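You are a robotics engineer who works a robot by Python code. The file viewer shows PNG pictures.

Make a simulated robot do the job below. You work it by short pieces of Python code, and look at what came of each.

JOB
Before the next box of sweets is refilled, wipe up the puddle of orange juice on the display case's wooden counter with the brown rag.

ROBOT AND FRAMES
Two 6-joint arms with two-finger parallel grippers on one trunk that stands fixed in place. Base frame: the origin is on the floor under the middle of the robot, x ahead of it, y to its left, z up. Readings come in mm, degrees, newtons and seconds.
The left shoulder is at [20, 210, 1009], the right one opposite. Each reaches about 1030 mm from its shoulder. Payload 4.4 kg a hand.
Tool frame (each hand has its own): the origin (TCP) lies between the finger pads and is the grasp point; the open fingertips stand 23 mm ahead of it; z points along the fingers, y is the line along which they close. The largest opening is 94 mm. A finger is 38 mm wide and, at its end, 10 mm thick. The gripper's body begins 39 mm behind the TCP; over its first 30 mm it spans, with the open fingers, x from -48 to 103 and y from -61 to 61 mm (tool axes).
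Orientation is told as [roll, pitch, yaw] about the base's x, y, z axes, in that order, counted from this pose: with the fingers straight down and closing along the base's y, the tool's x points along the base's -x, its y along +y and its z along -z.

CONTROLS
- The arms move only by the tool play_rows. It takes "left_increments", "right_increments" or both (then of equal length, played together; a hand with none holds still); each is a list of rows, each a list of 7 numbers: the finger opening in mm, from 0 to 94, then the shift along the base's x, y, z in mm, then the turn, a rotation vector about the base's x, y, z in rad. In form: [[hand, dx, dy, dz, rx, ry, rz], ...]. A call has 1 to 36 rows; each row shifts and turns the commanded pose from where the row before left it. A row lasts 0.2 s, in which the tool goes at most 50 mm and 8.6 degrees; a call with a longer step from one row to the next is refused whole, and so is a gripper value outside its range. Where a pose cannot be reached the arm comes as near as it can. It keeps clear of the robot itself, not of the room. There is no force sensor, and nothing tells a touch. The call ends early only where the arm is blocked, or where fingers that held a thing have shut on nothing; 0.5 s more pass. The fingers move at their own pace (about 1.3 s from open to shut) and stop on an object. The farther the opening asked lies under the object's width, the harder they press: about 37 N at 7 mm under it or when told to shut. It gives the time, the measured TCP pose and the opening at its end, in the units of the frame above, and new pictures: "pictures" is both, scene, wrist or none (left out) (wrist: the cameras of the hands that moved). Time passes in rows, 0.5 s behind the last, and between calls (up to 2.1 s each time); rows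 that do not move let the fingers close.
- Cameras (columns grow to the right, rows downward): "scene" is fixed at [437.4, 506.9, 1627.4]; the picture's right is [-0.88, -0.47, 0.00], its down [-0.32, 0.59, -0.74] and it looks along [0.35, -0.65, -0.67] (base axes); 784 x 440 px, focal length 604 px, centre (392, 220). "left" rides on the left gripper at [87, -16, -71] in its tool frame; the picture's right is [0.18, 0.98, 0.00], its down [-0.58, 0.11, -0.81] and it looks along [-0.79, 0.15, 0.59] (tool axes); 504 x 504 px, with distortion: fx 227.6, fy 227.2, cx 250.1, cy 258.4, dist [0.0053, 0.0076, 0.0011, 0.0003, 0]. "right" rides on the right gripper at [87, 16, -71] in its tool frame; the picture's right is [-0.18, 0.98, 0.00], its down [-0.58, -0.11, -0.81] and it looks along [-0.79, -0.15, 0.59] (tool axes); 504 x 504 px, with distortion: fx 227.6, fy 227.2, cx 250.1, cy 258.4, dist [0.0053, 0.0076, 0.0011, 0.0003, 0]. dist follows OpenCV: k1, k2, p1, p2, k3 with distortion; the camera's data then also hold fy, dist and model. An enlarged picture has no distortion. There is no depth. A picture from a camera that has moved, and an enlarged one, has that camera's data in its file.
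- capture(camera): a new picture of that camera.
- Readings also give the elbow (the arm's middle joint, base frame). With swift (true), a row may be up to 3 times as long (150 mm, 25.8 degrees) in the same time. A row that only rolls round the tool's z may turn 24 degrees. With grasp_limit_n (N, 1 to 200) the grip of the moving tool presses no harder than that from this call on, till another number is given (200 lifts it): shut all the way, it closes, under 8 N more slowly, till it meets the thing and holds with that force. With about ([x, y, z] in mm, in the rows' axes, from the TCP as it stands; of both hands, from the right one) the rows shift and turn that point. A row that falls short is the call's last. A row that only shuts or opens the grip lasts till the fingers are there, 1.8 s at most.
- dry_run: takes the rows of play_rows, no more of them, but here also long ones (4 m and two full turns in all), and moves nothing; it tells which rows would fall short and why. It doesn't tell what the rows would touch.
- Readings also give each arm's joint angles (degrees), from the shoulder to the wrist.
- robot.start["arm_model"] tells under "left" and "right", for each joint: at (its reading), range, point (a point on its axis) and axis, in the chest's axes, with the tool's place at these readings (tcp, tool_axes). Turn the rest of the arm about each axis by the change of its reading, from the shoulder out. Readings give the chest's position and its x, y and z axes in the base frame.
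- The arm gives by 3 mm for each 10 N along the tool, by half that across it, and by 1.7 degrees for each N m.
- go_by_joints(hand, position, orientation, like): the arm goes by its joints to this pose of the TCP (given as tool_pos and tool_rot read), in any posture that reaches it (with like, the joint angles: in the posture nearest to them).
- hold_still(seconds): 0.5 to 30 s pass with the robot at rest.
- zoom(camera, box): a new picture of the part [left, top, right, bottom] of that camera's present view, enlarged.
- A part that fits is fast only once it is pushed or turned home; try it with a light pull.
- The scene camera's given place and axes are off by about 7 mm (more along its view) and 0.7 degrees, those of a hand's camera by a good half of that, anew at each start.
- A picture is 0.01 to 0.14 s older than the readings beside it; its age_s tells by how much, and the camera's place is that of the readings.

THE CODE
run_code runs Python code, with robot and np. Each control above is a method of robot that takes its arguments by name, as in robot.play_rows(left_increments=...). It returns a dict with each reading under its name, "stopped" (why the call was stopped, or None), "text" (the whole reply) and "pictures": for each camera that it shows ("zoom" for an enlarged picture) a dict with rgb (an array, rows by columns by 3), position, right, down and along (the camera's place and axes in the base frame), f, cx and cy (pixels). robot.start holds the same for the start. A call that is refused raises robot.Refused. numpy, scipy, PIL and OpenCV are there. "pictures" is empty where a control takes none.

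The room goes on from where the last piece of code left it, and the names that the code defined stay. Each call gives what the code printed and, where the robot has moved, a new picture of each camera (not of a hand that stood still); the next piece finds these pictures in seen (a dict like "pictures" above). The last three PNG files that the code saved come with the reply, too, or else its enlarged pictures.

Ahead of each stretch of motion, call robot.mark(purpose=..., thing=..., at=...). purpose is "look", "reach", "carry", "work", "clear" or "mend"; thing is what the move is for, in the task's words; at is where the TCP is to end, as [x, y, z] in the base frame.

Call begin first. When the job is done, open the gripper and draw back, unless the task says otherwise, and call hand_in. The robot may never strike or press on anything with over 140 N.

Request:
begin()

```text
The code runs in /workdir/runs/start0.
t: 0.0
left_tool_pos: [508.7, 249.2, 1149.6]
left_tool_rot: [-0.1, 0.1, 0.1]
left_grip_width: 94.0
left_joint angles: [-16.0, 12.1, 0.0, 109.3, -21.2, 65.8, 25.9]
left_elbow: [154.2, 326.1, 1439.5]
right_tool_pos: [601.9, -293.5, 1204.6]
right_tool_rot: [0.1, 0.0, 0.0]
right_grip_width: 94.1
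right_joint angles: [-11.3, 21.1, 0.0, 85.4, -20.1, 78.3, 16.3]
right_elbow: [222.4, -315.7, 1416.9]
chest position: [-0.2, 0.4, 1009.2]
chest axes: [[1.0, 0.0, 0.0], [0.0, 1.0, 0.0], [0.0, 0.0, 1.0]]
at 0 s; pictures: scene, right, left
```

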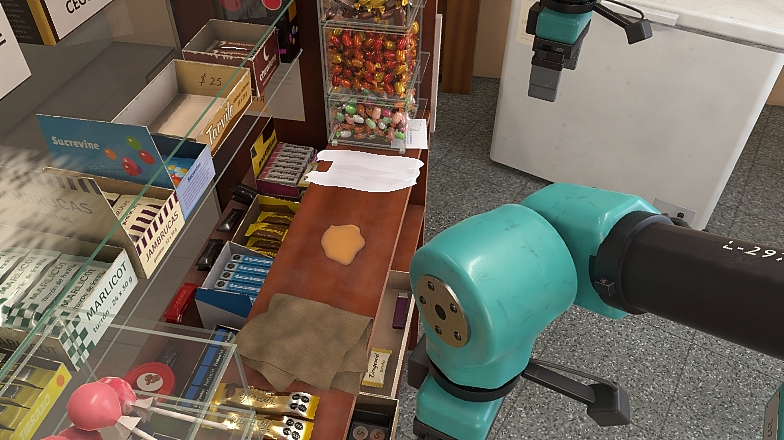

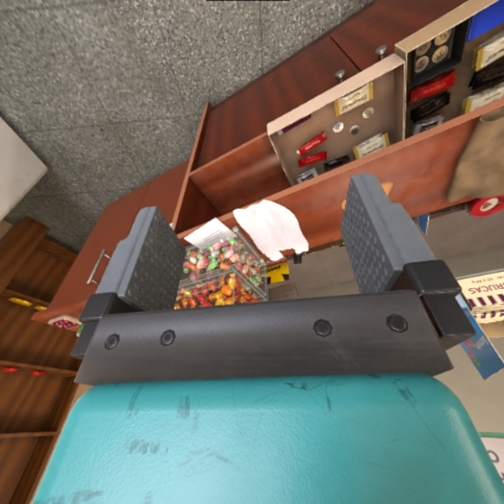

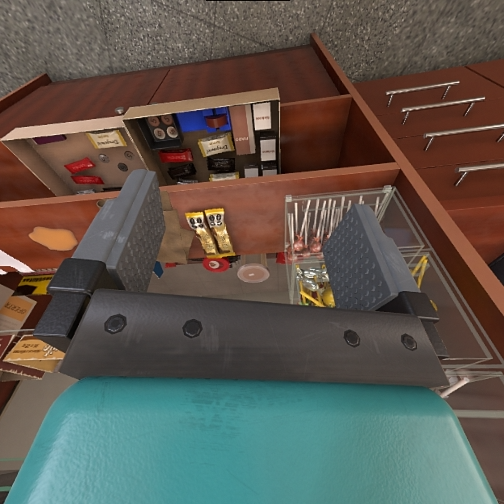

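```python
from PIL import Image
import cv2, json
print(robot.start.keys())
print(robot.start['text'])
for k,p in robot.start['pictures'].items():
    print(k,{a:b for a,b in p.items() if a!='rgb'})
print(robot.start['arm_model'])
z1=robot.zoom(camera='scene',box=[200,130,460,440])
z2=robot.zoom(camera='scene',box=[220,275,400,410])
print(z1['text'])
```

```text
dict_keys(['stopped', 'text', 't', 'left_tool_pos', 'left_tool_rot', 'left_grip_width', 'left_joint angles', 'left_elbow', 'right_tool_pos', 'right_tool_rot', 'right_grip_width', 'right_joint angles', 'right_elbow', 'chest position', 'chest axes', 'pictures', 'arm_model'])
t: 0.0
left_tool_pos: [508.7, 249.2, 1149.6]
left_tool_rot: [-0.1, 0.1, 0.1]
left_grip_width: 94.0
left_joint angles: [-16.0, 12.1, 0.0, 109.3, -21.2, 65.8, 25.9]
left_elbow: [154.2, 326.1, 1439.5]
right_tool_pos: [601.9, -293.5, 1204.6]
right_tool_rot: [0.1, 0.0, 0.0]
right_grip_width: 94.1
right_joint angles: [-11.3, 21.1, 0.0, 85.4, -20.1, 78.3, 16.3]
right_elbow: [222.4, -315.7, 1416.9]
chest position: [-0.2, 0.4, 1009.2]
chest axes: [[1.0, 0.0, 0.0], [0.0, 1.0, 0.0], [0.0, 0.0, 1.0]]
scene {'position': array([ 437.4,  506.9, 1627.4]), 'right': array([-0.8803, -0.4744,  0.    ]), 'down': array([-0.3179,  0.59  , -0.7422]), 'along': array([ 0.3521, -0.6533, -0.6702]), 'f': 604.4, 'cx': 392.0, 'cy': 220.0, 'age_s': 0.044}
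right {'position': array([ 515.9, -275.3, 1277.3]), 'right': array([ 0.1842,  0.9829, -0.0013]), 'down': array([ 0.5819, -0.108 ,  0.8061]), 'along': array([ 0.7921, -0.1492, -0.5918]), 'f': 227.6, 'cx': 250.1, 'cy': 258.4, 'fy': 227.2, 'dist': array([0.0053, 0.0076, 0.0011, 0.0003, 0.    ]), 'model': 'radial', 'age_s': 0.024}
left {'position': array([ 421.5,  233.3, 1221.5]), 'right': array([-1.843e-01,  9.829e-01, -6.000e-04]), 'down': array([0.5807, 0.1093, 0.8068]), 'along': array([ 0.793 ,  0.1484, -0.5909]), 'f': 227.6, 'cx': 250.1, 'cy': 258.4, 'fy': 227.2, 'dist': array([0.0053, 0.0076, 0.0011, 0.0003, 0.    ]), 'model': 'radial', 'age_s': 0.05}
{'left': {'at': [-15.96, 12.1, 0.0, 109.32, -21.18, 65.79, 25.92], 'range': [[-129.0, 129.0], [-84.0, 118.0], [0.0, 0.0], [2.0, 147.0], [-164.0, 164.0], [-115.0, 115.0], [-172.0, 172.0]], 'point': [[20.0, 148.4, -167.7], [20.0, 209.6, 0.0], [48.3, 249.1, 131.6], [152.8, 327.8, 434.4], [270.6, 287.0, 420.8], [508.1, 249.9, 317.8], [508.2, 249.9, 247.8]], 'axis': [[0.0, 0.3429, 0.9394], [0.275, 0.9032, -0.3297], [0.0, 0.0, 0.0], [0.275, 0.9032, -0.3297], [-0.8205, 0.3992, 0.4092], [0.4375, 0.8992, -0.0001], [-0.0008, 0.0004, 1.0]], 'slides': [False, False, False, False, False, False, False], 'tcp': [508.3, 249.9, 140.8], 'tool_axes': [[-1.0, 0.0003, -0.0008], [0.0003, 1.0, -0.0004], [0.0008, -0.0004, -1.0]]}, 'right': {'at': [-11.34, 21.14, 0.0, 85.35, -20.08, 78.34, 16.27], 'range': [[-129.0, 129.0], [-84.0, 118.0], [0.0, 0.0], [2.0, 147.0], [-164.0, 164.0], [-115.0, 115.0], [-172.0, 172.0]], 'point': [[20.0, -148.4, -167.7], [20.0, -209.6, 0.0], [69.6, -245.1, 126.3], [222.8, -315.9, 409.8], [345.7, -294.7, 423.5], [602.3, -293.4, 372.6], [602.3, -293.4, 302.6]], 'axis': [[0.0, 0.3429, -0.9394], [-0.1966, 0.921, 0.3362],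 [0.0, 0.0, 0.0], [-0.1966, 0.921, 0.3362], [0.9402, 0.2744, -0.202], [-0.2802, 0.9599, -0.0001], [0.0, -0.0001, -1.0]], 'slides': [False, False, False, False, False, False, False], 'tcp': [602.3, -293.4, 195.6], 'tool_axes': [[-1.0, -0.0001, 0.0], [-0.0001, 1.0, -0.0001], [0.0, -0.0001, -1.0]]}}
1.42 times; it has an f, cx and cy of its own
at 0 s; pictures: 002_zoom.png, 003_zoom.png
```

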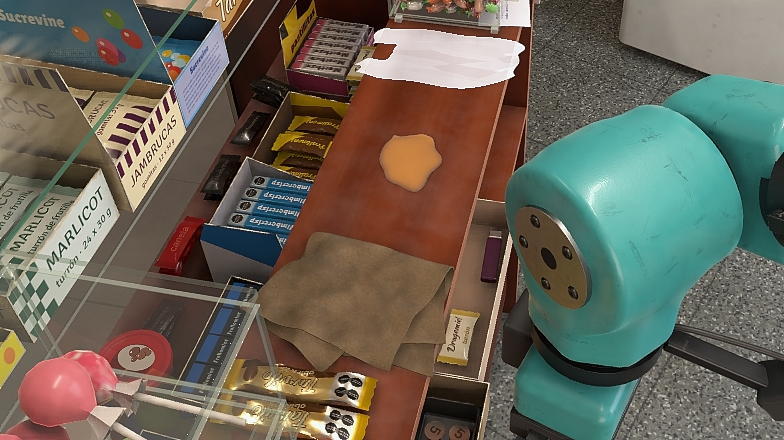

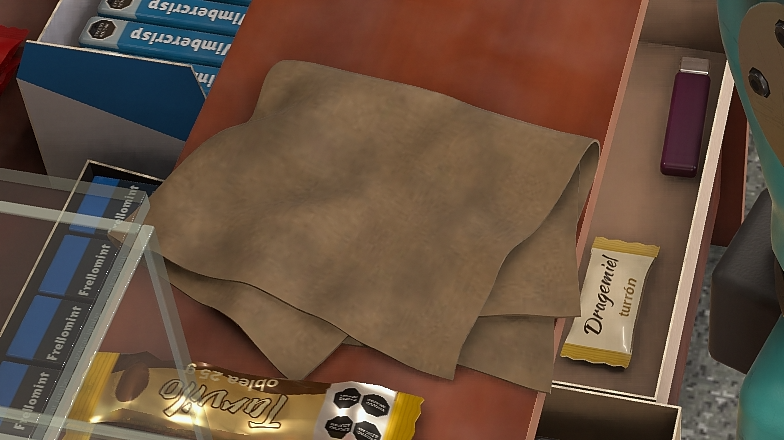

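```python
z3=robot.zoom(camera='scene',box=[280,130,450,280])
z4=robot.zoom(camera='left',box=[0,150,170,320])
z5=robot.zoom(camera='right',box=[320,80,504,264])
for z in (z3,z4,z5):
    p=z['pictures']['zoom'];print({a:b for a,b in p.items() if a!='rgb'},p['rgb'].shape)
```

```text
{'position': array([ 437.4,  506.9, 1627.4]), 'right': array([-0.8803, -0.4744,  0.    ]), 'down': array([-0.3179,  0.59  , -0.7422]), 'along': array([ 0.3521, -0.6533, -0.6702]), 'f': 1773.0, 'cx': 471.2, 'cy': 264.0, 'age_s': 0.044} (440, 784, 3)
{'position': array([ 421.5,  233.3, 1221.5]), 'right': array([-1.843e-01,  9.829e-01, -6.000e-04]), 'down': array([0.5807, 0.1093, 0.8068]), 'along': array([ 0.793 ,  0.1484, -0.5909]), 'f': 674.7, 'cx': 735.5, 'cy': 321.4, 'age_s': 0.05} (504, 504, 3)
{'position': array([ 515.9, -275.3, 1277.3]), 'right': array([ 0.1842,  0.9829, -0.0013]), 'down': array([ 0.5819, -0.108 ,  0.8061]), 'along': array([ 0.7921, -0.1492, -0.5918]), 'f': 625.5, 'cx': -186.1, 'cy': 488.6, 'age_s': 0.024} (504, 504, 3)
at 0 s; pictures: 004_zoom.png, 005_zoom.png, 006_zoom.png
```

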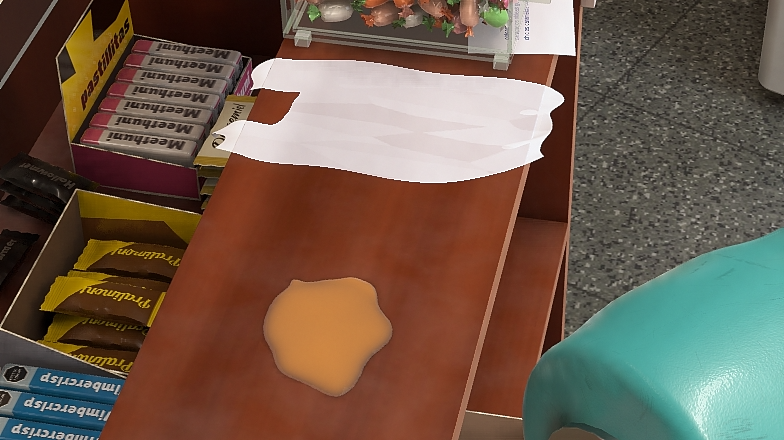

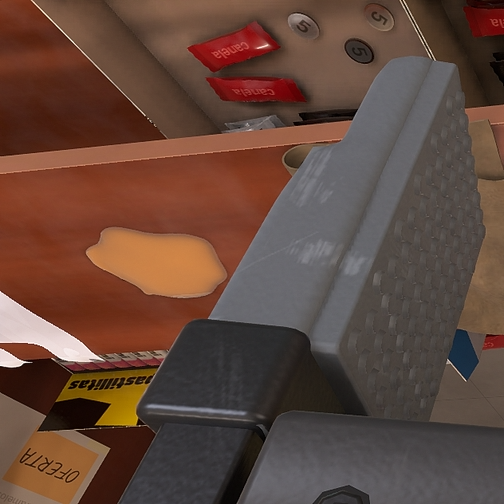

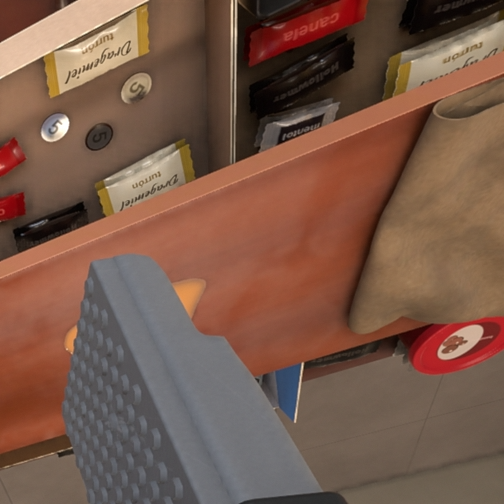

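```python
def ray(p,u,v):
    if 'dist' in p and p.get('dist') is not None:
        K=np.array([[p['f'],0,p['cx']],[0,p.get('fy',p['f']),p['cy']],[0,0,1]])
        x,y=cv2.undistortPoints(np.array([[[u,v]]],float),K,np.array(p['dist'],float))[0,0]
    else:
        x=(u-p['cx'])/p['f'];y=(v-p['cy'])/p['f']
    d=np.array(p['along'])+x*np.array(p['right'])+y*np.array(p['down'])
    return np.array(p['position'],float),d/np.linalg.norm(d)
def tri(*rs):
    A=np.zeros((3,3));b=np.zeros(3)
    for o,d in rs:
        M=np.eye(3)-np.outer(d,d);A+=M;b+=M@o
    X=np.linalg.solve(A,b)
    return X.round(1),[round(float(np.linalg.norm(np.cross(X-o,d))),1) for o,d in rs]
def onz(p,u,v,z):
    o,d=ray(p,u,v);return (o+d*(z-o[2])/d[2]).round(1)
def proj(p,X):
    d=np.array(X,float)-p['position']
    x=d@p['right']/(d@p['along']);y=d@p['down']/(d@p['along'])
    if p.get('dist') is not None:
        k1,k2,p1,p2,k3=p['dist'];r=x*x+y*y;s=1+k1*r+k2*r*r+k3*r**3
        x,y=x*s+2*p1*x*y+p2*(r+2*x*x),y*s+p1*(r+2*y*y)+2*p2*x*y
    return np.array([p['cx']+p['f']*x,p['cy']+p.get('fy',p['f'])*y])
Z1,Z2,Z3,Z4,Z5=[z['pictures']['zoom'] for z in (z1,z2,z3,z4,z5)]
S0,L0,R0=[robot.start['pictures'][k] for k in('scene','left','right')]
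print('puddle centre',tri(ray(Z3,328,332),ray(Z4,157,262)))
print('puddle tip +y',tri(ray(Z3,338,396),ray(Z4,228,277),ray(Z5,205,281)))
print('puddle tip',tri(ray(Z3,294,280),ray(Z4,86,253)))
print('rag fold corner',tri(ray(Z2,598,143),ray(Z4,283,158),ray(Z5,434,108)))
print('rag fold corner far',tri(ray(Z2,280,62),ray(Z5,353,328)))
print('canela / dragemiel corner',tri(ray(Z2,660,245),ray(Z5,44,57)))
z6=robot.zoom(camera='left',box=[140,160,320,340])
z7=robot.zoom(camera='right',box=[170,170,330,330])
z8=robot.zoom(camera='scene',box=[0,220,392,440])
```

```text
puddle centre (array([ 870.4, -117.5,  891.4]), [0.3, 0.3])
puddle tip +y (array([830.1, -54.6, 913. ]), [5.5, 14.4, 10.2])
puddle tip (array([ 955.1, -223.5,  824.8]), [14.9, 14.9])
rag fold corner (array([726.7,  22.4, 915.3]), [5.1, 2.1, 3.2])
rag fold corner far (array([882.5,  52.7, 917.5]), [4.4, 4.4])
canela / dragemiel corner (array([ 771.2, -116.8,  643. ]), [2.0, 2.0])
at 0 s; pictures: 007_zoom.png, 008_zoom.png, 009_zoom.png
```

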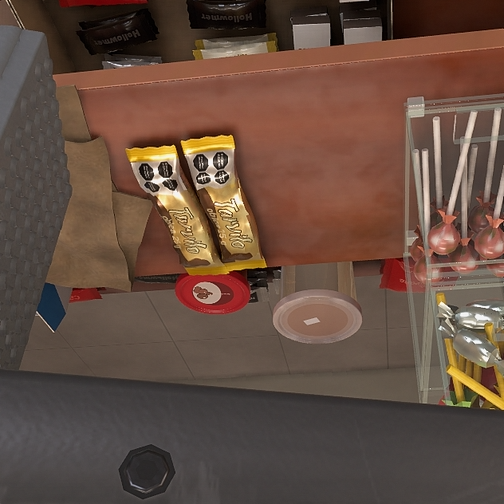

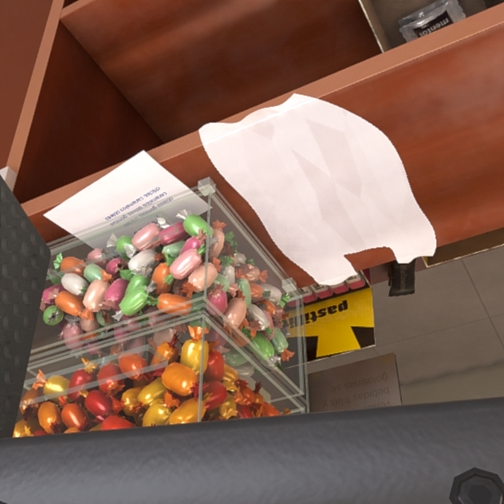

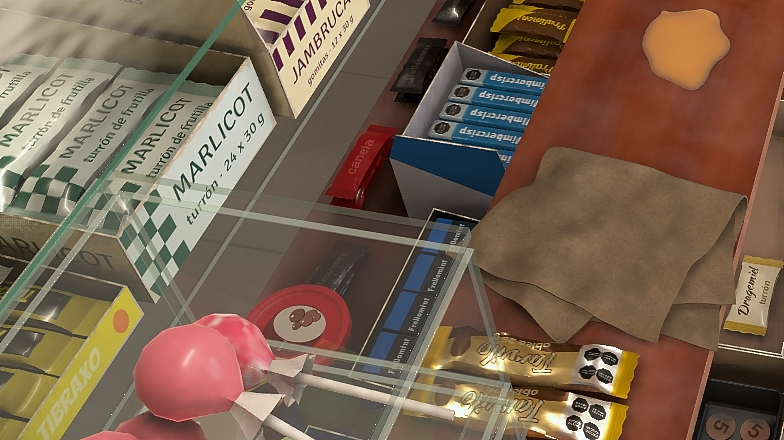

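```python
Z6,Z7,Z8=[z['pictures']['zoom'] for z in (z6,z7,z8)]
print('wrap1 corner',tri(ray(Z2,423,398),ray(Z6,126,149)))
print('wrap2 corner',tri(ray(Z8,628,406),ray(Z6,180,141)))
print('rag corner a',tri(ray(Z2,550,392),ray(Z6,75,86)))
print('rag corner b',tri(ray(Z2,453,380),ray(Z6,104,138)))
print('bag1',tri(ray(Z3,564,98),ray(Z7,199,131)))
print('bag2',tri(ray(Z3,543,156),ray(Z7,295,94)))
print('bag3',tri(ray(Z3,300,93),ray(Z7,344,255)))
print('paper',tri(ray(Z3,574,56),ray(Z7,144,151)))
print('foot',tri(ray(Z3,501,61),ray(Z7,207,186)))
def plan(p,z,x0=650,x1=1050,y0=-450,y1=450,s=1.5):
    # image: columns: y decreasing; rows: x decreasing
    ys=np.arange(y1,y0,-1/s);xs=np.arange(x1,x0,-1/s)
    X,Y=np.meshgrid(xs,ys,indexing='ij')
    d=np.stack([X,Y,np.full_like(X,z)],-1)-p['position']
    a=d@p['along'];x=d@p['right']/a;y=d@p['down']/a
    if p.get('dist') is not None:
        k1,k2,p1,p2,k3=p['dist'];r=x*x+y*y;q=1+k1*r+k2*r*r+k3*r**3
        x,y=x*q+2*p1*x*y+p2*(r+2*x*x),y*q+p1*(r+2*y*y)+2*p2*x*y
    u=p['cx']+p['f']*x;v=p['cy']+p.get('fy',p['f'])*y
    u[a<=0]=-9
    im=cv2.remap(np.ascontiguousarray(p['rgb']),u.astype('f4'),v.astype('f4'),cv2.INTER_CUBIC)
    for xx in range(int(np.ceil(x0/50))*50,x1+1,50):
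        r=int((x1-xx)*s);cv2.line(im,(0,r),(im.shape[1],r),(0,255,255),1) if xx%100==0 else None;cv2.putText(im,str(xx),(2,r),0,.4,(255,255,0))
    for yy in range(int(np.ceil(y0/50))*50,y1+1,50):
        c=int((y1-yy)*s);cv2.line(im,(c,0),(c,im.shape[0]),(0,255,255),1) if yy%100==0 else None;cv2.putText(im,str(yy),(c,12),0,.4,(255,255,0))
    return im
Image.fromarray(np.vstack([plan(p,900,680,960,s=1.3) for p in(S0,L0,R0)])).save('plan.png')
```

```text
wrap1 corner (array([732.3, 165.4, 904.6]), [3.2, 3.2])
wrap2 corner (array([716.8, 201. , 906.6]), [3.0, 3.0])
rag corner a (array([688.8, 136.4, 901.4]), [3.2, 3.2])
rag corner b (array([727. , 151.2, 902.5]), [3.1, 3.1])
bag1 (array([ 840.2, -373.9,  905.3]), [0.8, 0.8])
bag2 (array([ 820.4, -304.9,  909. ]), [2.8, 2.8])
bag3 (array([ 995.9, -288. ,  908.2]), [2.9, 2.9])
paper (array([ 852.7, -417.2,  906.5]), [2.8, 2.8])
foot (array([ 890.7, -380.5,  911.9]), [3.2, 3.2])
at 0 s; pictures: plan.png
```

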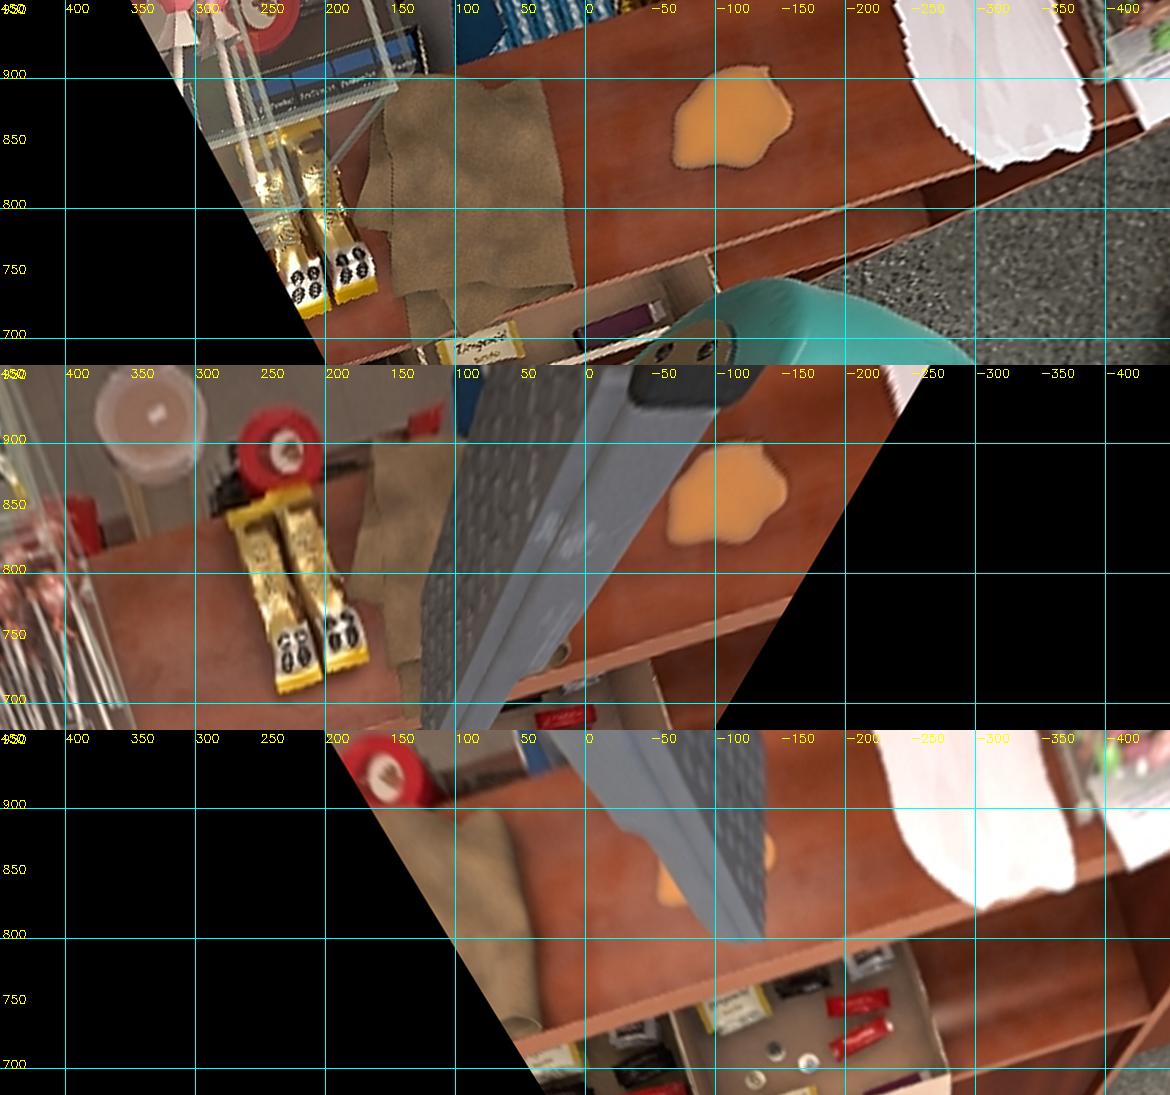

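```python
z9=robot.zoom(camera='right',box=[384,250,504,400])
z10=robot.zoom(camera='scene',box=[0,0,392,300])
z11=robot.zoom(camera='left',box=[0,260,170,430])
Z9,Z10,Z11=[z['pictures']['zoom'] for z in (z9,z10,z11)]
```

```text
at 0 s; pictures: 010_zoom.png, 011_zoom.png, 012_zoom.png
```

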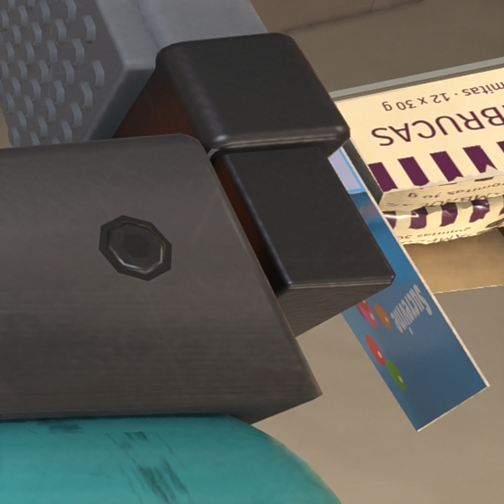

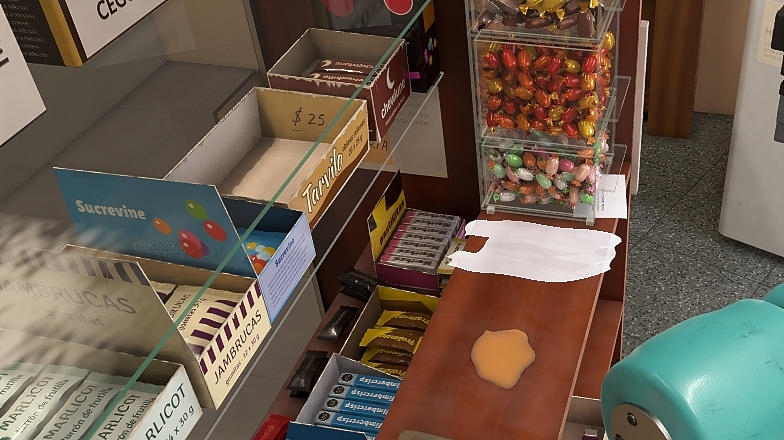

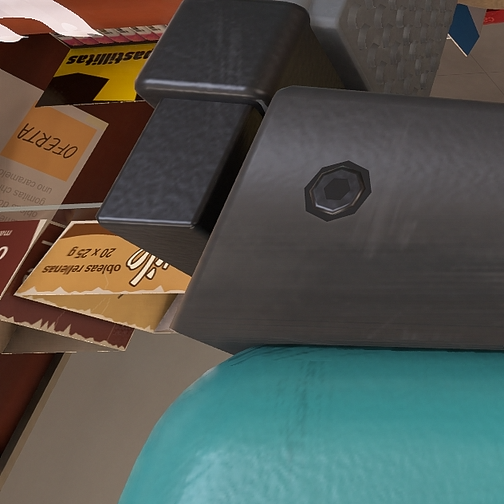

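```python
e1=onz(Z1,533,20,903);e2=onz(Z1,420,435,903);print(e1,e2)
f1=onz(Z1,351,105,903);f2=onz(Z1,272,275,903);print(f1,f2)
print('L edge',onz(Z4,0,173,903),onz(Z6,504,53,903),'R edge',onz(Z5,0,279,903),onz(Z5,430,104,903))
for a,b in((e1,e2),(f1,f2),(onz(Z4,0,173,903),onz(Z6,504,53,903)),(onz(Z5,0,279,903),onz(Z5,430,104,903))):
    d=a-b;print(np.degrees(np.arctan2(d[0],-d[1])))
th=np.radians(17.0);N=np.array([np.cos(th),np.sin(th),0]);A=np.array([np.sin(th),-np.cos(th),0])
def ns(X):X=np.array(X,float);return np.array([X@N,X@A,X[2]]).round(1)
def xyz(n,s,z):return n*N+s*A+np.array([0,0,z])
for nm,t in dict(suc1=tri(ray(Z10,216,186),ray(Z9,489,386)),suc2=tri(ray(Z10,53,168),ray(Z9,418,431)),jam=tri(ray(Z10,257,280),ray(Z9,382,193)),tarv=tri(ray(Z10,367,101),ray(Z11,16,295)),tarv2=tri(ray(Z10,369,148),ray(Z11,72,221)),
   lolli=tri(ray(Z8,473,250),ray(L0,286,283))).items():print(nm,t,ns(t[0]))
print([ns(p) for p in(e1,e2,f1,f2)])
for z in (1100,1200,1300,1350,1400):print(z,ns(onz(Z10,432,0,z)),ns(onz(Z10,88,438,z)),'|',ns(onz(Z10,440,76,z)),ns(onz(Z10,208,436,z)))
print('rag');
for uv in [(598,143),(280,62),(250,120),(150,200),(160,262),(300,380),(453,380),(550,392),(580,316),(500,258)]:print(uv,onz(Z2,*uv,908),ns(onz(Z2,*uv,908)))
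print('puddle')
for uv in [(294,280),(360,279),(392,330),(338,396),(263,325)]:print(uv,onz(Z3,*uv,904),ns(onz(Z3,*uv,904)))
print('bag',[ns(onz(Z3,*uv,905)) for uv in[(230,152),(330,168),(440,183),(520,168)]])
print('bar',[ns(onz(Z2,*uv,908)) for uv in[(423,398),(100,353)]])
```

```text
[ 861.3 -443.   903. ] [669.4 190.5 903. ]
[ 986.2 -158.5  903. ] [901.4 110.  903. ]
L edge [ 780.9 -159.6  903. ] [616.  383.8 903. ] R edge [ 798.9 -197.4  903. ] [727.6  29.1 903. ]
16.852625134474284
17.52761089478196
16.880929433862445
17.47349562752783
suc1 (array([1025.6,   78.3, 1192. ]), [3.4, 3.4]) [1003.7  225.  1192. ]
suc2 (array([1175.9,  127.1, 1192.1]), [3.8, 3.8]) [1161.7  222.3 1192.1]
jam (array([1013.9,   74.9, 1088.3]), [2.9, 2.9]) [ 991.5  224.8 1088.3]
tarv (array([1153.3, -266.1, 1083.6]), [0.6, 0.6]) [1025.1  591.7 1083.6]
tarv2 (array([1157.5, -259.2, 1017.9]), [0.7, 0.7]) [1031.1  586.3 1017.9]
lolli (array([ 704.8,  297.3, 1106.4]), [58.9, 58.9]) [ 760.9  -78.2 1106.4]
[array([694.1, 675.5, 903. ]), array([695.8,  13.5, 903. ]), array([896.8, 439.9, 903. ]), array([894.2, 158.4, 903. ])]
1100 [1030.1  876.3 1100. ] [1025.4   10.8 1100. ] | [ 943.6  645.  1100. ] [ 935.1   30.9 1100. ]
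1200 [ 942.1  642.4 1200. ] [ 938.3  -58.9 1200. ] | [ 872.1  455.  1200. ] [ 865.2  -42.6 1200. ]
1300 [ 854.3  408.6 1300. ] [ 851.3 -128.7 1300. ] | [ 800.6  265.1 1300. ] [ 795.3 -116.1 1300. ]
1350 [ 810.3  291.7 1350. ] [ 807.9 -163.5 1350. ] | [ 764.8  170.  1350. ] [ 760.4 -153.  1350. ]
1400 [ 766.4  174.8 1400. ] [ 764.4 -198.4 1400. ] | [ 729.1   75.1 1400. ] [ 725.5 -189.7 1400. ]
rag
(598, 143) [735.   14.3 908. ] [707.1 201.2 908. ]
(280, 62) [893.6  44.  908. ] [867.4 219.2 908. ]
(250, 120) [884.6  79.6 908. ] [869.2 182.5 908. ]
(150, 200) [896.1 137.9 908. ] [897.3 130.1 908. ]
(160, 262) [870.9 162.1 908. ] [880.2  99.6 908. ]
(300, 380) [782.4 180.8 908. ] [801.1  55.9 908. ]
(453, 380) [726.5 150.7 908. ] [738.8  68.3 908. ]
(550, 392) [688.3 136.5 908. ] [698.1  70.7 908. ]
(580, 316) [695.7  99.  908. ] [694.2 108.7 908. ]
(500, 258) [741.3  89.9 908. ] [735.2 130.8 908. ]
puddle
(294, 280) [ 904.6 -134.9  904. ] [825.6 393.5 904. ]
(360, 279) [ 870.1 -154.6  904. ] [786.9 402.2 904. ]
(392, 330) [ 830.9 -125.6  904. ] [757.9 363.  904. ]
(338, 396) [830.8 -65.2 904. ] [775.4 305.3 904. ]
(263, 325) [899.6 -93.3 904. ] [833.  352.2 904. ]
bag [array([899.6, 503.6, 905. ]), array([831.3, 500.4, 905. ]), array([758.3, 499.4, 905. ]), array([710.8, 524.5, 905. ])]
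bar [array([748.6,  57.7, 908. ]), array([887.5,  51.6, 908. ])]
at 0 s; pictures: none, as the robot has not moved
```

```python
from scipy.spatial.transform import Rotation as Rot, Slerp
z12=robot.zoom(camera='scene',box=[490,0,690,112])
def ori(tilt,yaw=17.0): return Rot.from_euler('xyz',[0,-tilt,yaw],degrees=True)
print(ori(20).apply([0,0,-1]))
cur={'p':np.array(robot.start['right_tool_pos'],float),'R':Rot.from_euler('xyz',robot.start['right_tool_rot'],degrees=True)}
def dry(wps):
    p,R=cur['p'],cur['R'];rows=[]
    for g,q,Q in wps:
        rows.append([g,*map(float,q-p),*map(float,(Q*R.inv()).as_rotvec())]);p,R=q,Q
    return robot.dry_run(right_increments=rows)['text']
for t in (0,4):
    print(t,dry([(80,xyz(785,140,1000),ori(t+6)),(80,xyz(790,140,926),ori(t))]))
for n,s,t in [(795,355,5),(795,355,8),(795,420,8),(795,420,12),(820,400,12),(820,400,15),(820,400,18)]:
    print(n,s,t,dry([(80,xyz(785,140,1000),ori(12)),(80,xyz(n,s,930),ori(t))]))
```

```text
[ 0.32707549  0.09999701 -0.93969262]
0 every row is in reach
4 every row is in reach
795 355 5 every row is in reach
795 355 8 every row is in reach
795 420 8 every row is in reach
795 420 12 every row is in reach
820 400 12 right hand would fall short: row 2 (row 2: the arm is stretched; short by 18.0 mm and 0.0 degrees; no clear posture reaches the last pose from here; it does with the tool turned by [9.0, -29.0, 0.0] degrees about the base axes)
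820 400 15 every row is in reach
820 400 18 every row is in reach
at 0 s; pictures: scene, 013_zoom.png
```

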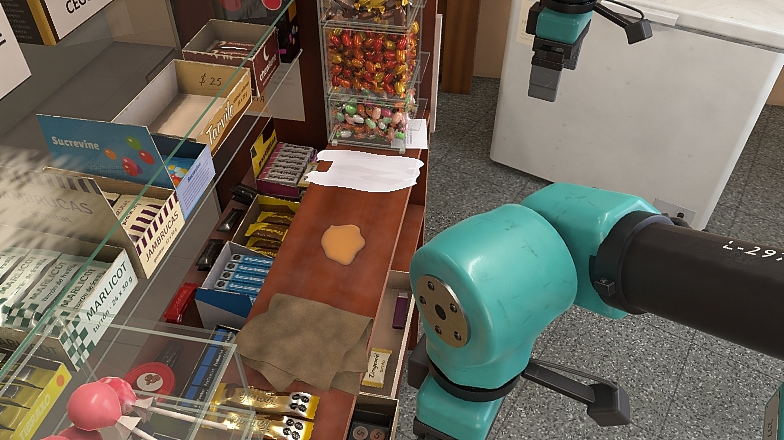

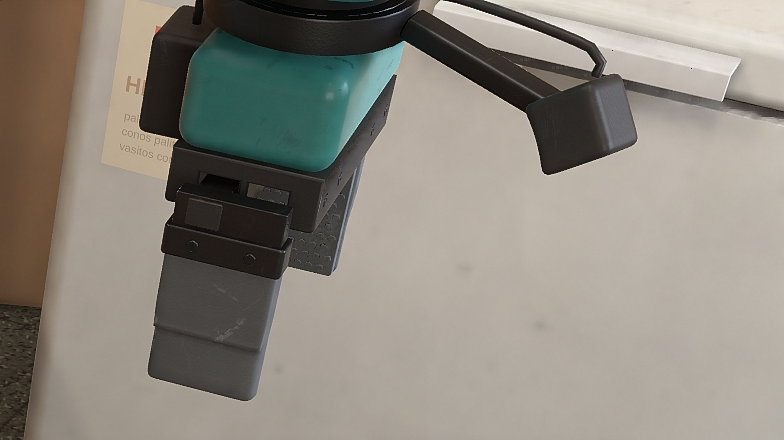

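```python
from scipy.interpolate import PchipInterpolator
def mkrows(wps,nrows,g0,ease=True):
    # wps: (grip,pos,Rot); smooth path from the commanded pose
    P=np.array([cur['p']]+[w[1] for w in wps]);G=[g0]+[w[0] for w in wps]
    Rs=Rot.concatenate([cur['R']]+[w[2] for w in wps])
    d=np.r_[0,np.cumsum(np.maximum(np.linalg.norm(np.diff(P,axis=0),axis=1),1e-3))];d/=d[-1]
    t=np.linspace(0,1,nrows+1)
    if ease: t=0.35*t+0.65*(3*t**2-2*t**3)
    t=np.clip(t,0,1)
    pp=PchipInterpolator(d,P)(t);rr=Slerp(d,Rs)(t);gg=np.interp(t,d,G)
    return [[float(gg[i+1]),*map(float,pp[i+1]-pp[i]),*map(float,(rr[i+1]*rr[i].inv()).as_rotvec())] for i in range(nrows)]
def play(rows,**k):
    r=robot.play_rows(right_increments=rows,**k)
    for w in rows:
        cur['p']=cur['p']+np.array(w[1:4]);cur['R']=Rot.from_rotvec(w[4:7])*cur['R']
    print('stopped',r['stopped'],'t',r['t'],'cmd',ns(cur['p']),'meas',ns(r['right_tool_pos']),r['right_tool_rot'],'grip',r['right_grip_width'],r['right_joint angles'])
    return r
tgt=xyz(788,143,975)
rows=mkrows([(86,xyz(690,225,1065),ori(3,12)),(80,tgt,ori(2))],14,94)
print(robot.dry_run(right_increments=rows)['text'],max(np.linalg.norm(w[1:4]) for w in rows))
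if max(np.linalg.norm(w[1:4]) for w in rows)<50:
    robot.mark(purpose='reach',thing='brown rag',at=[float(v) for v in xyz(790,143,927)])
    r=play(rows)
```

```text
every row is in reach 46.19097861070114
stopped None t 3.3 cmd [788. 143. 975.] meas [790.  142.4 973.8] [-0.1, -2.0, 17.0] grip 81.0 [-28.0, 76.0, 0.0, 30.4, -18.3, 81.7, 14.8]
at 3 s; pictures: scene, right
```

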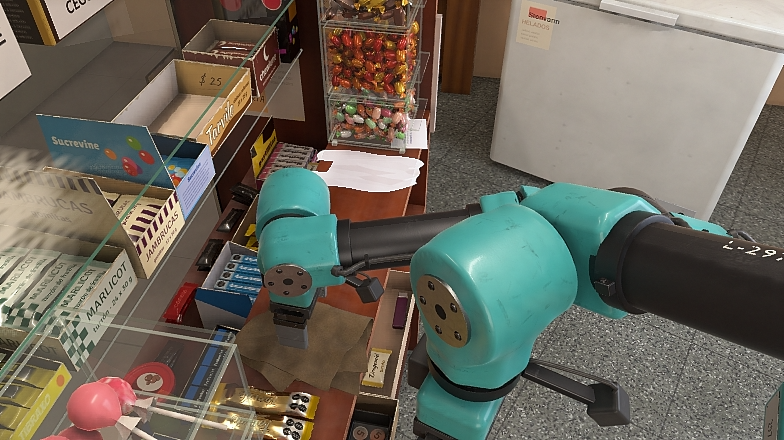

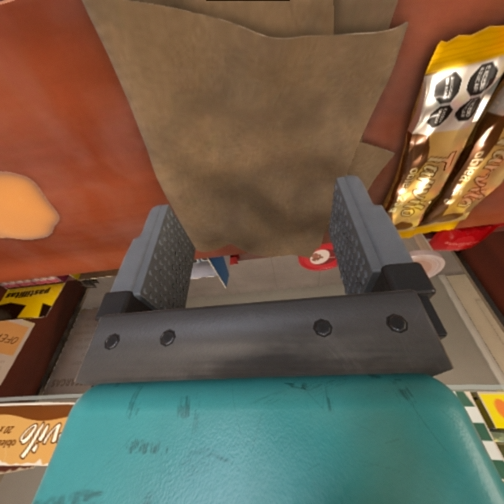

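```python
R1=seen['right'];S1=seen['scene']
print({a:b for a,b in R1.items() if a!='rgb'})
Z13=robot.zoom(camera='right',box=[294,0,504,210])['pictures']['zoom']
Z14=robot.zoom(camera='left',box=[150,180,250,280])['pictures']['zoom']
Z15=robot.zoom(camera='scene',box=[220,275,400,410])['pictures']['zoom']
```

```text
{'position': array([ 706.2,   86.2, 1043.3]), 'right': array([-0.1102,  0.9939,  0.0041]), 'down': array([0.5601, 0.0587, 0.8263]), 'along': array([ 0.821 ,  0.0934, -0.5631]), 'f': 227.6, 'cx': 250.1, 'cy': 258.4, 'fy': 227.2, 'dist': array([0.0053, 0.0076, 0.0011, 0.0003, 0.    ]), 'model': 'radial', 'age_s': 0.028}
at 3 s; pictures: 027_zoom.png, 028_zoom.png, 029_zoom.png
```

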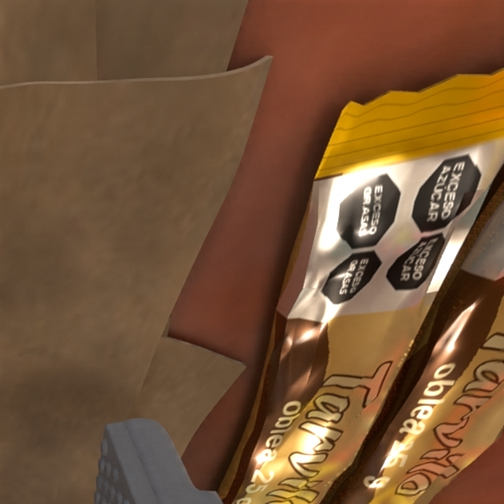

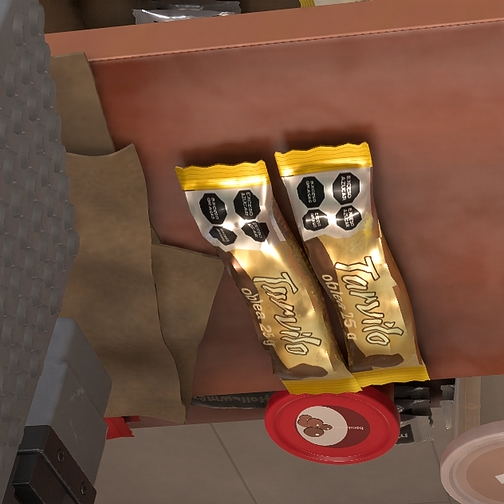

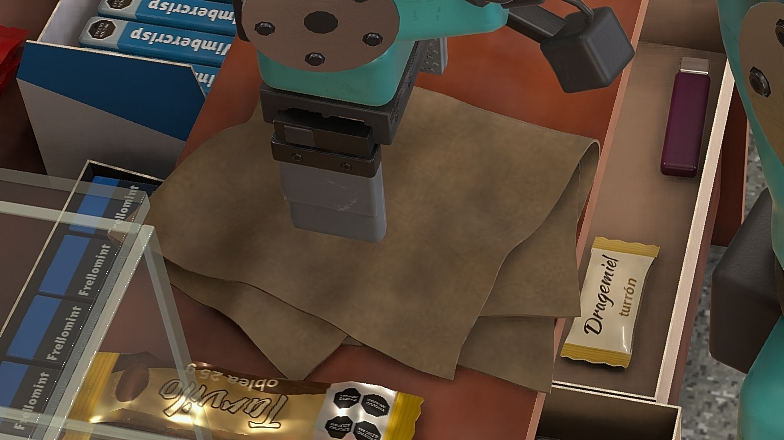

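```python
for nm,a,b,c in [('top corner',(271,57),(134,144),(453,380)),('low corner',(246,365),(224,259),(303,383)),('wrap',(348,101),(175,168),(423,398))]:
    for t in (tri(ray(Z13,*a),ray(Z14,*b)),tri(ray(Z13,*a),ray(Z15,*c)),tri(ray(Z13,*a),ray(Z14,*b),ray(Z15,*c))):print(nm,t,ns(t[0]))
t=tri(ray(R1,60,218),ray(Z5,205,281));print(t,ns(t[0]))
t=tri(ray(R1,22,175),ray(Z5,205,281));print(t,ns(t[0]))
Image.fromarray(np.vstack([plan(p,903,680,960,y0=-200,y1=300,s=1.5) for p in(R1,L0,R0)])).save('plan.png')
# the fingertip as the scene camera sees it
Rm=Rot.from_euler('xyz',r['right_tool_rot'],degrees=True)
for dx in(19,-19):print(proj(Z15,np.array(r['right_tool_pos'])+Rm.apply([dx,50.5,-23])))
```

```text
top corner (array([722.6, 154.7, 904.6]), [1.7, 1.7]) [736.3  63.3 904.6]
top corner (array([723.8, 152.7, 912.2]), [1.0, 1.0]) [736.8  65.6 912.2]
top corner (array([723.4, 153.2, 907.3]), [1.4, 3.7, 3.8]) [736.6  65.  907.3]
low corner (array([776.5, 185.8, 906.4]), [1.5, 1.5]) [796.9  49.3 906.4]
low corner (array([776.8, 183.5, 911.9]), [1.6, 1.6]) [796.5  51.6 911.9]
low corner (array([776.9, 184.3, 908.5]), [1.1, 3.4, 3.6]) [796.8  50.9 908.5]
wrap (array([725.8, 169.6, 910.3]), [1.3, 1.3]) [743.7  50.  910.3]
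wrap (array([727.5, 167.6, 916.5]), [1.7, 1.7]) [744.7  52.4 916.5]
wrap (array([727.1, 168.3, 912.4]), [1.2, 3.5, 4.0]) [744.5  51.6 912.4]
(array([843.7, -50.4, 904.3]), [14.1, 14.1]) [792.1 294.9 904.3]
(array([823. , -59.1, 905.6]), [1.1, 1.1]) [769.8 297.1 905.6]
[295.66284122 243.18151762]
[384.09338652 260.13515996]
at 3 s; pictures: plan.png
```

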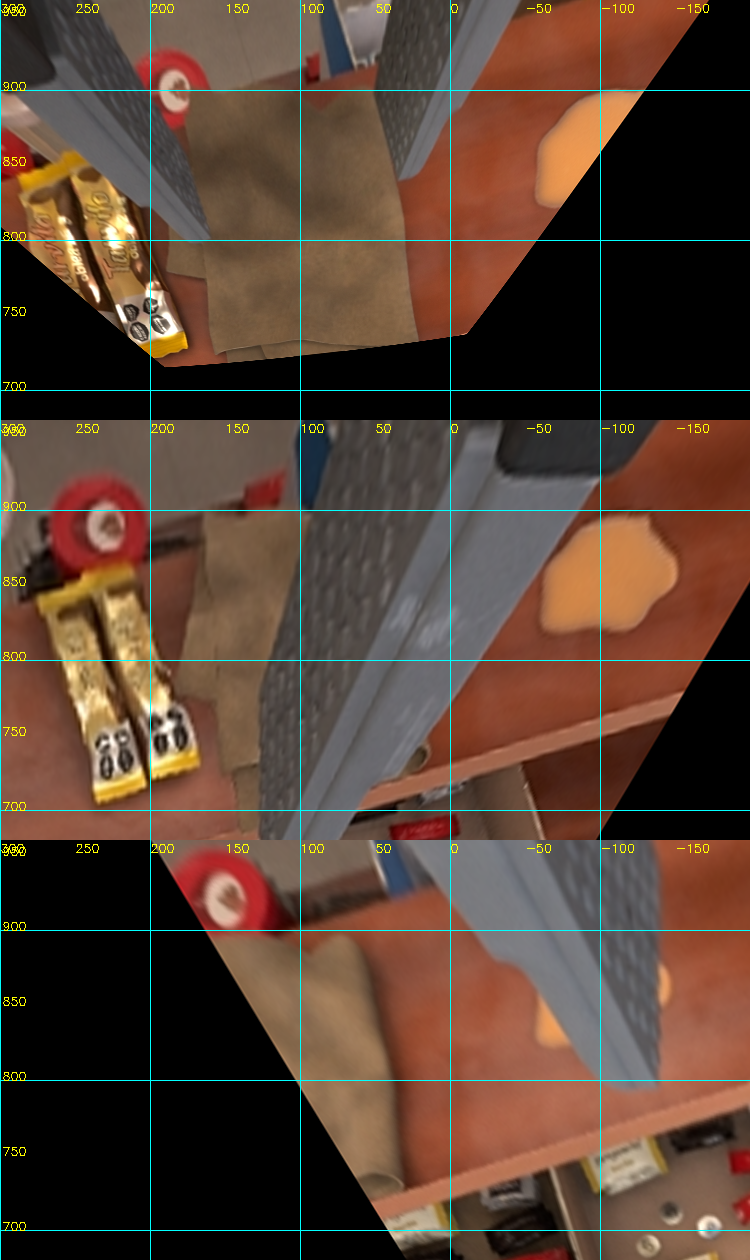

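```python
rows=mkrows([(74,xyz(793,139,928),ori(1))],5,80)
for w in rows:w[0]=74
r=play(rows)
Za=robot.zoom(camera='scene',box=[220,275,400,410])['pictures']['zoom']
Zb=robot.zoom(camera='left',box=[150,180,250,280])['pictures']['zoom']
```

```text
stopped None t 4.7 cmd [793. 139. 928.] meas [792.1 139.3 929. ] [-0.2, -1.0, 16.8] grip 73.8 [-27.1, 79.4, 0.0, 29.6, -18.5, 80.0, 14.8]
at 5 s; pictures: scene, right, 031_zoom.png, 032_zoom.png
```

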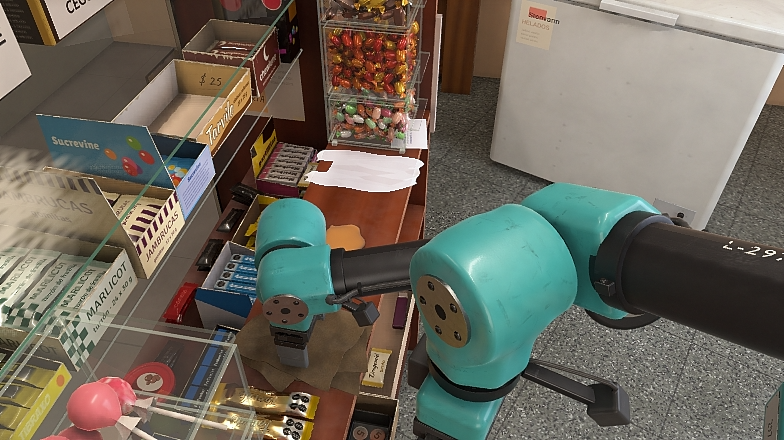

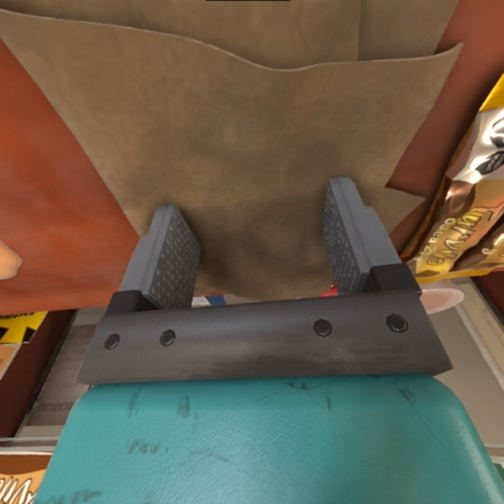

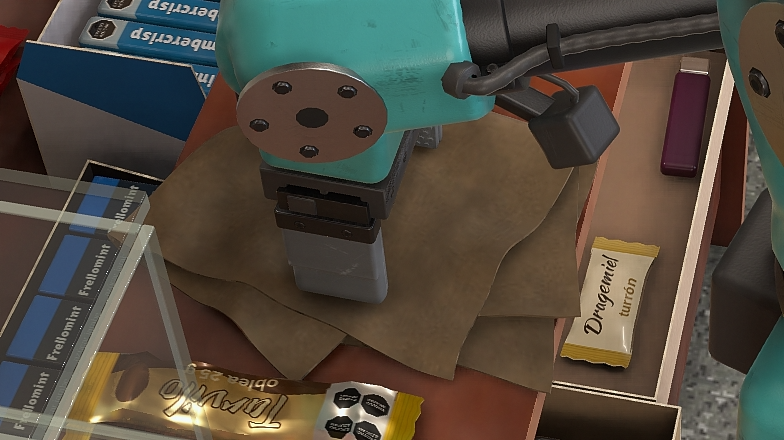

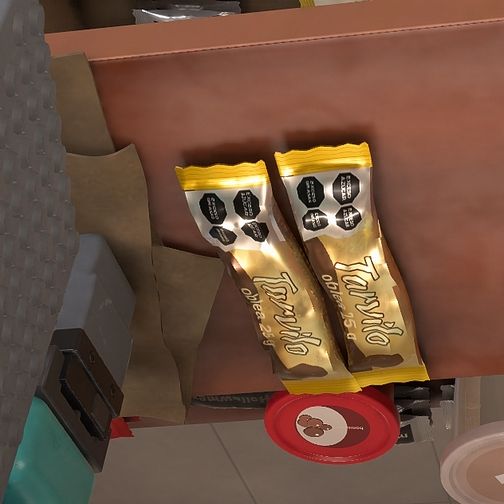

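```python
R2=seen['right']
Z16=robot.zoom(camera='right',box=[294,20,504,230])['pictures']['zoom']
print(R2['position'],R1['position'])
for a,b in [((271,57),(462,43)),((246,365),(425,197))]:
    t=tri(ray(Z13,*a),ray(R2,*b));print(t)
d=np.abs(Za['rgb'].astype(int)-Z2['rgb'].astype(int)).sum(2)
Image.fromarray(np.clip(d*3,0,255).astype('u1')).save('d.png')
Image.fromarray(Z16['rgb']).save('z16.png')
Image.fromarray(robot.zoom(camera='right',box=[120,100,400,380])['pictures']['zoom']['rgb']).save('z17.png')
```

```text
[710.1  90.5 997.5] [ 706.2   86.2 1043.3]
(array([724.1, 159.2, 898.7]), [0.4, 0.4])
(array([782. , 193.6, 897.9]), [0.4, 0.4])
at 5 s; pictures: d.png, z16.png, z17.png
```

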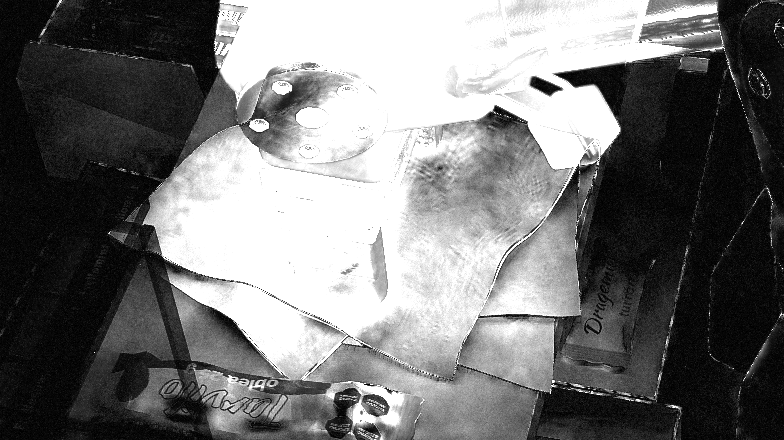

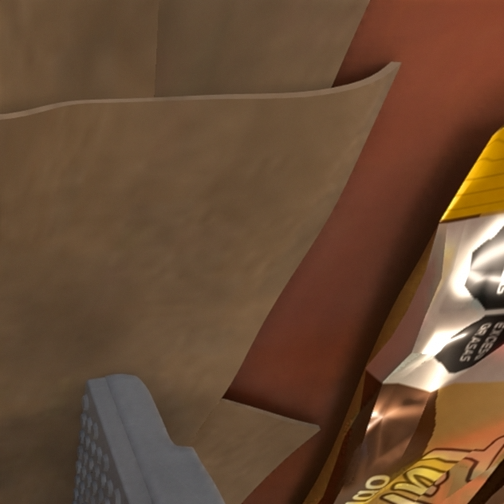

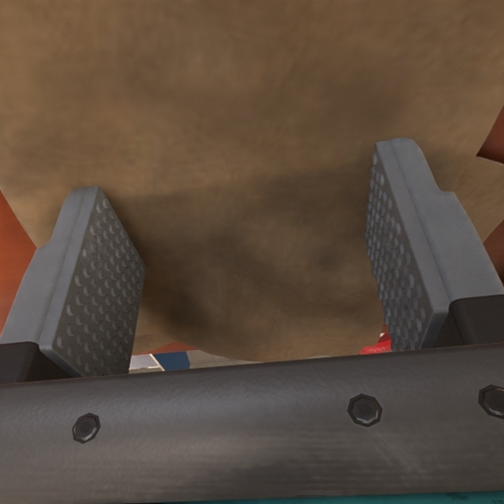

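```python
r=play([[74,0,0,-3,0,0,0],[74,0,0,-2,0,0,0]])
Za=robot.zoom(camera='scene',box=[220,275,400,410])['pictures']['zoom']
Zb=robot.zoom(camera='right',box=[120,100,400,380])['pictures']['zoom']
```

```text
stopped None t 5.5 cmd [793. 139. 923.] meas [793.2 140.9 926.4] [0.1, -1.0, 17.0] grip 73.8 [-27.0, 79.3, 0.0, 29.9, -18.2, 79.6, 14.6]
at 5 s; pictures: scene, 037_zoom.png, 038_zoom.png
```

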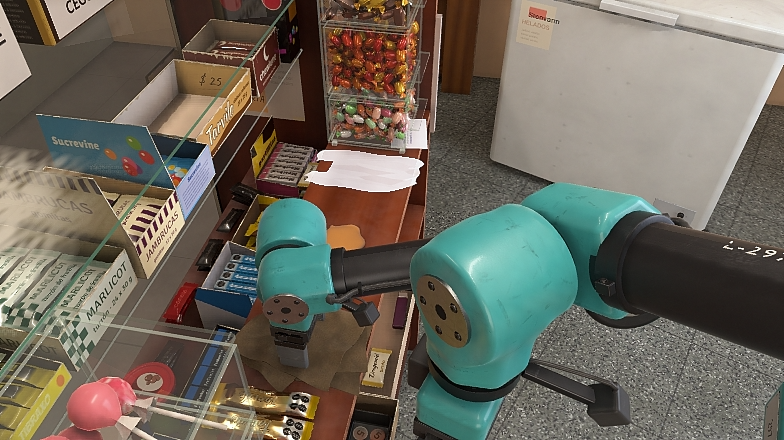

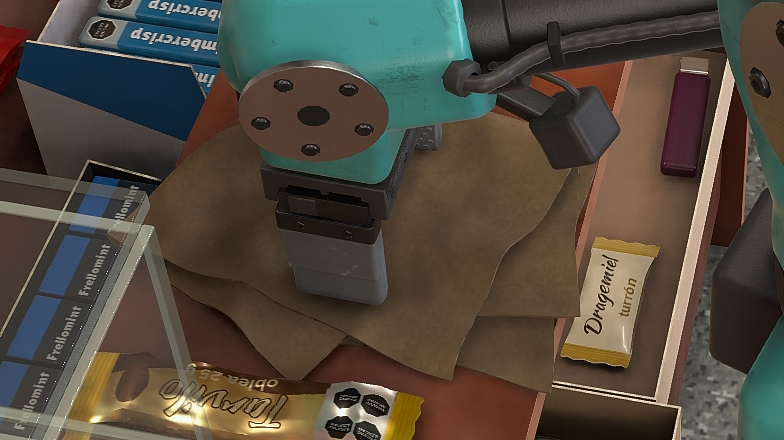

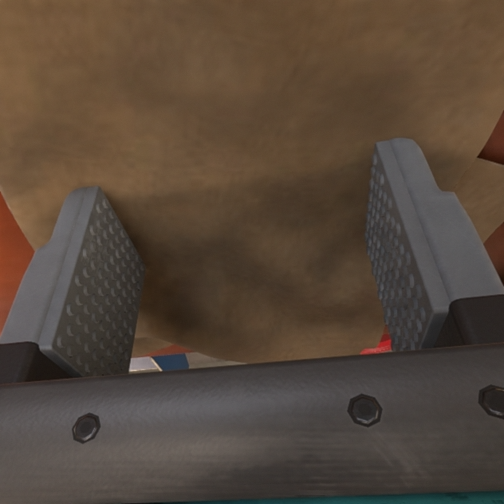

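```python
r=play([[0,0,0,0,0,0,0]])
Za=robot.zoom(camera='scene',box=[220,275,400,410])['pictures']['zoom']
Zb=robot.zoom(camera='left',box=[150,180,250,280])['pictures']['zoom']
```

```text
stopped None t 7.4 cmd [793. 139. 923.] meas [794.7 137.9 928.4] [0.1, -1.2, 16.9] grip 6.9 [-27.1, 79.4, 0.0, 29.5, -18.2, 79.8, 14.6]
at 7 s; pictures: scene, right, 041_zoom.png, 042_zoom.png
```

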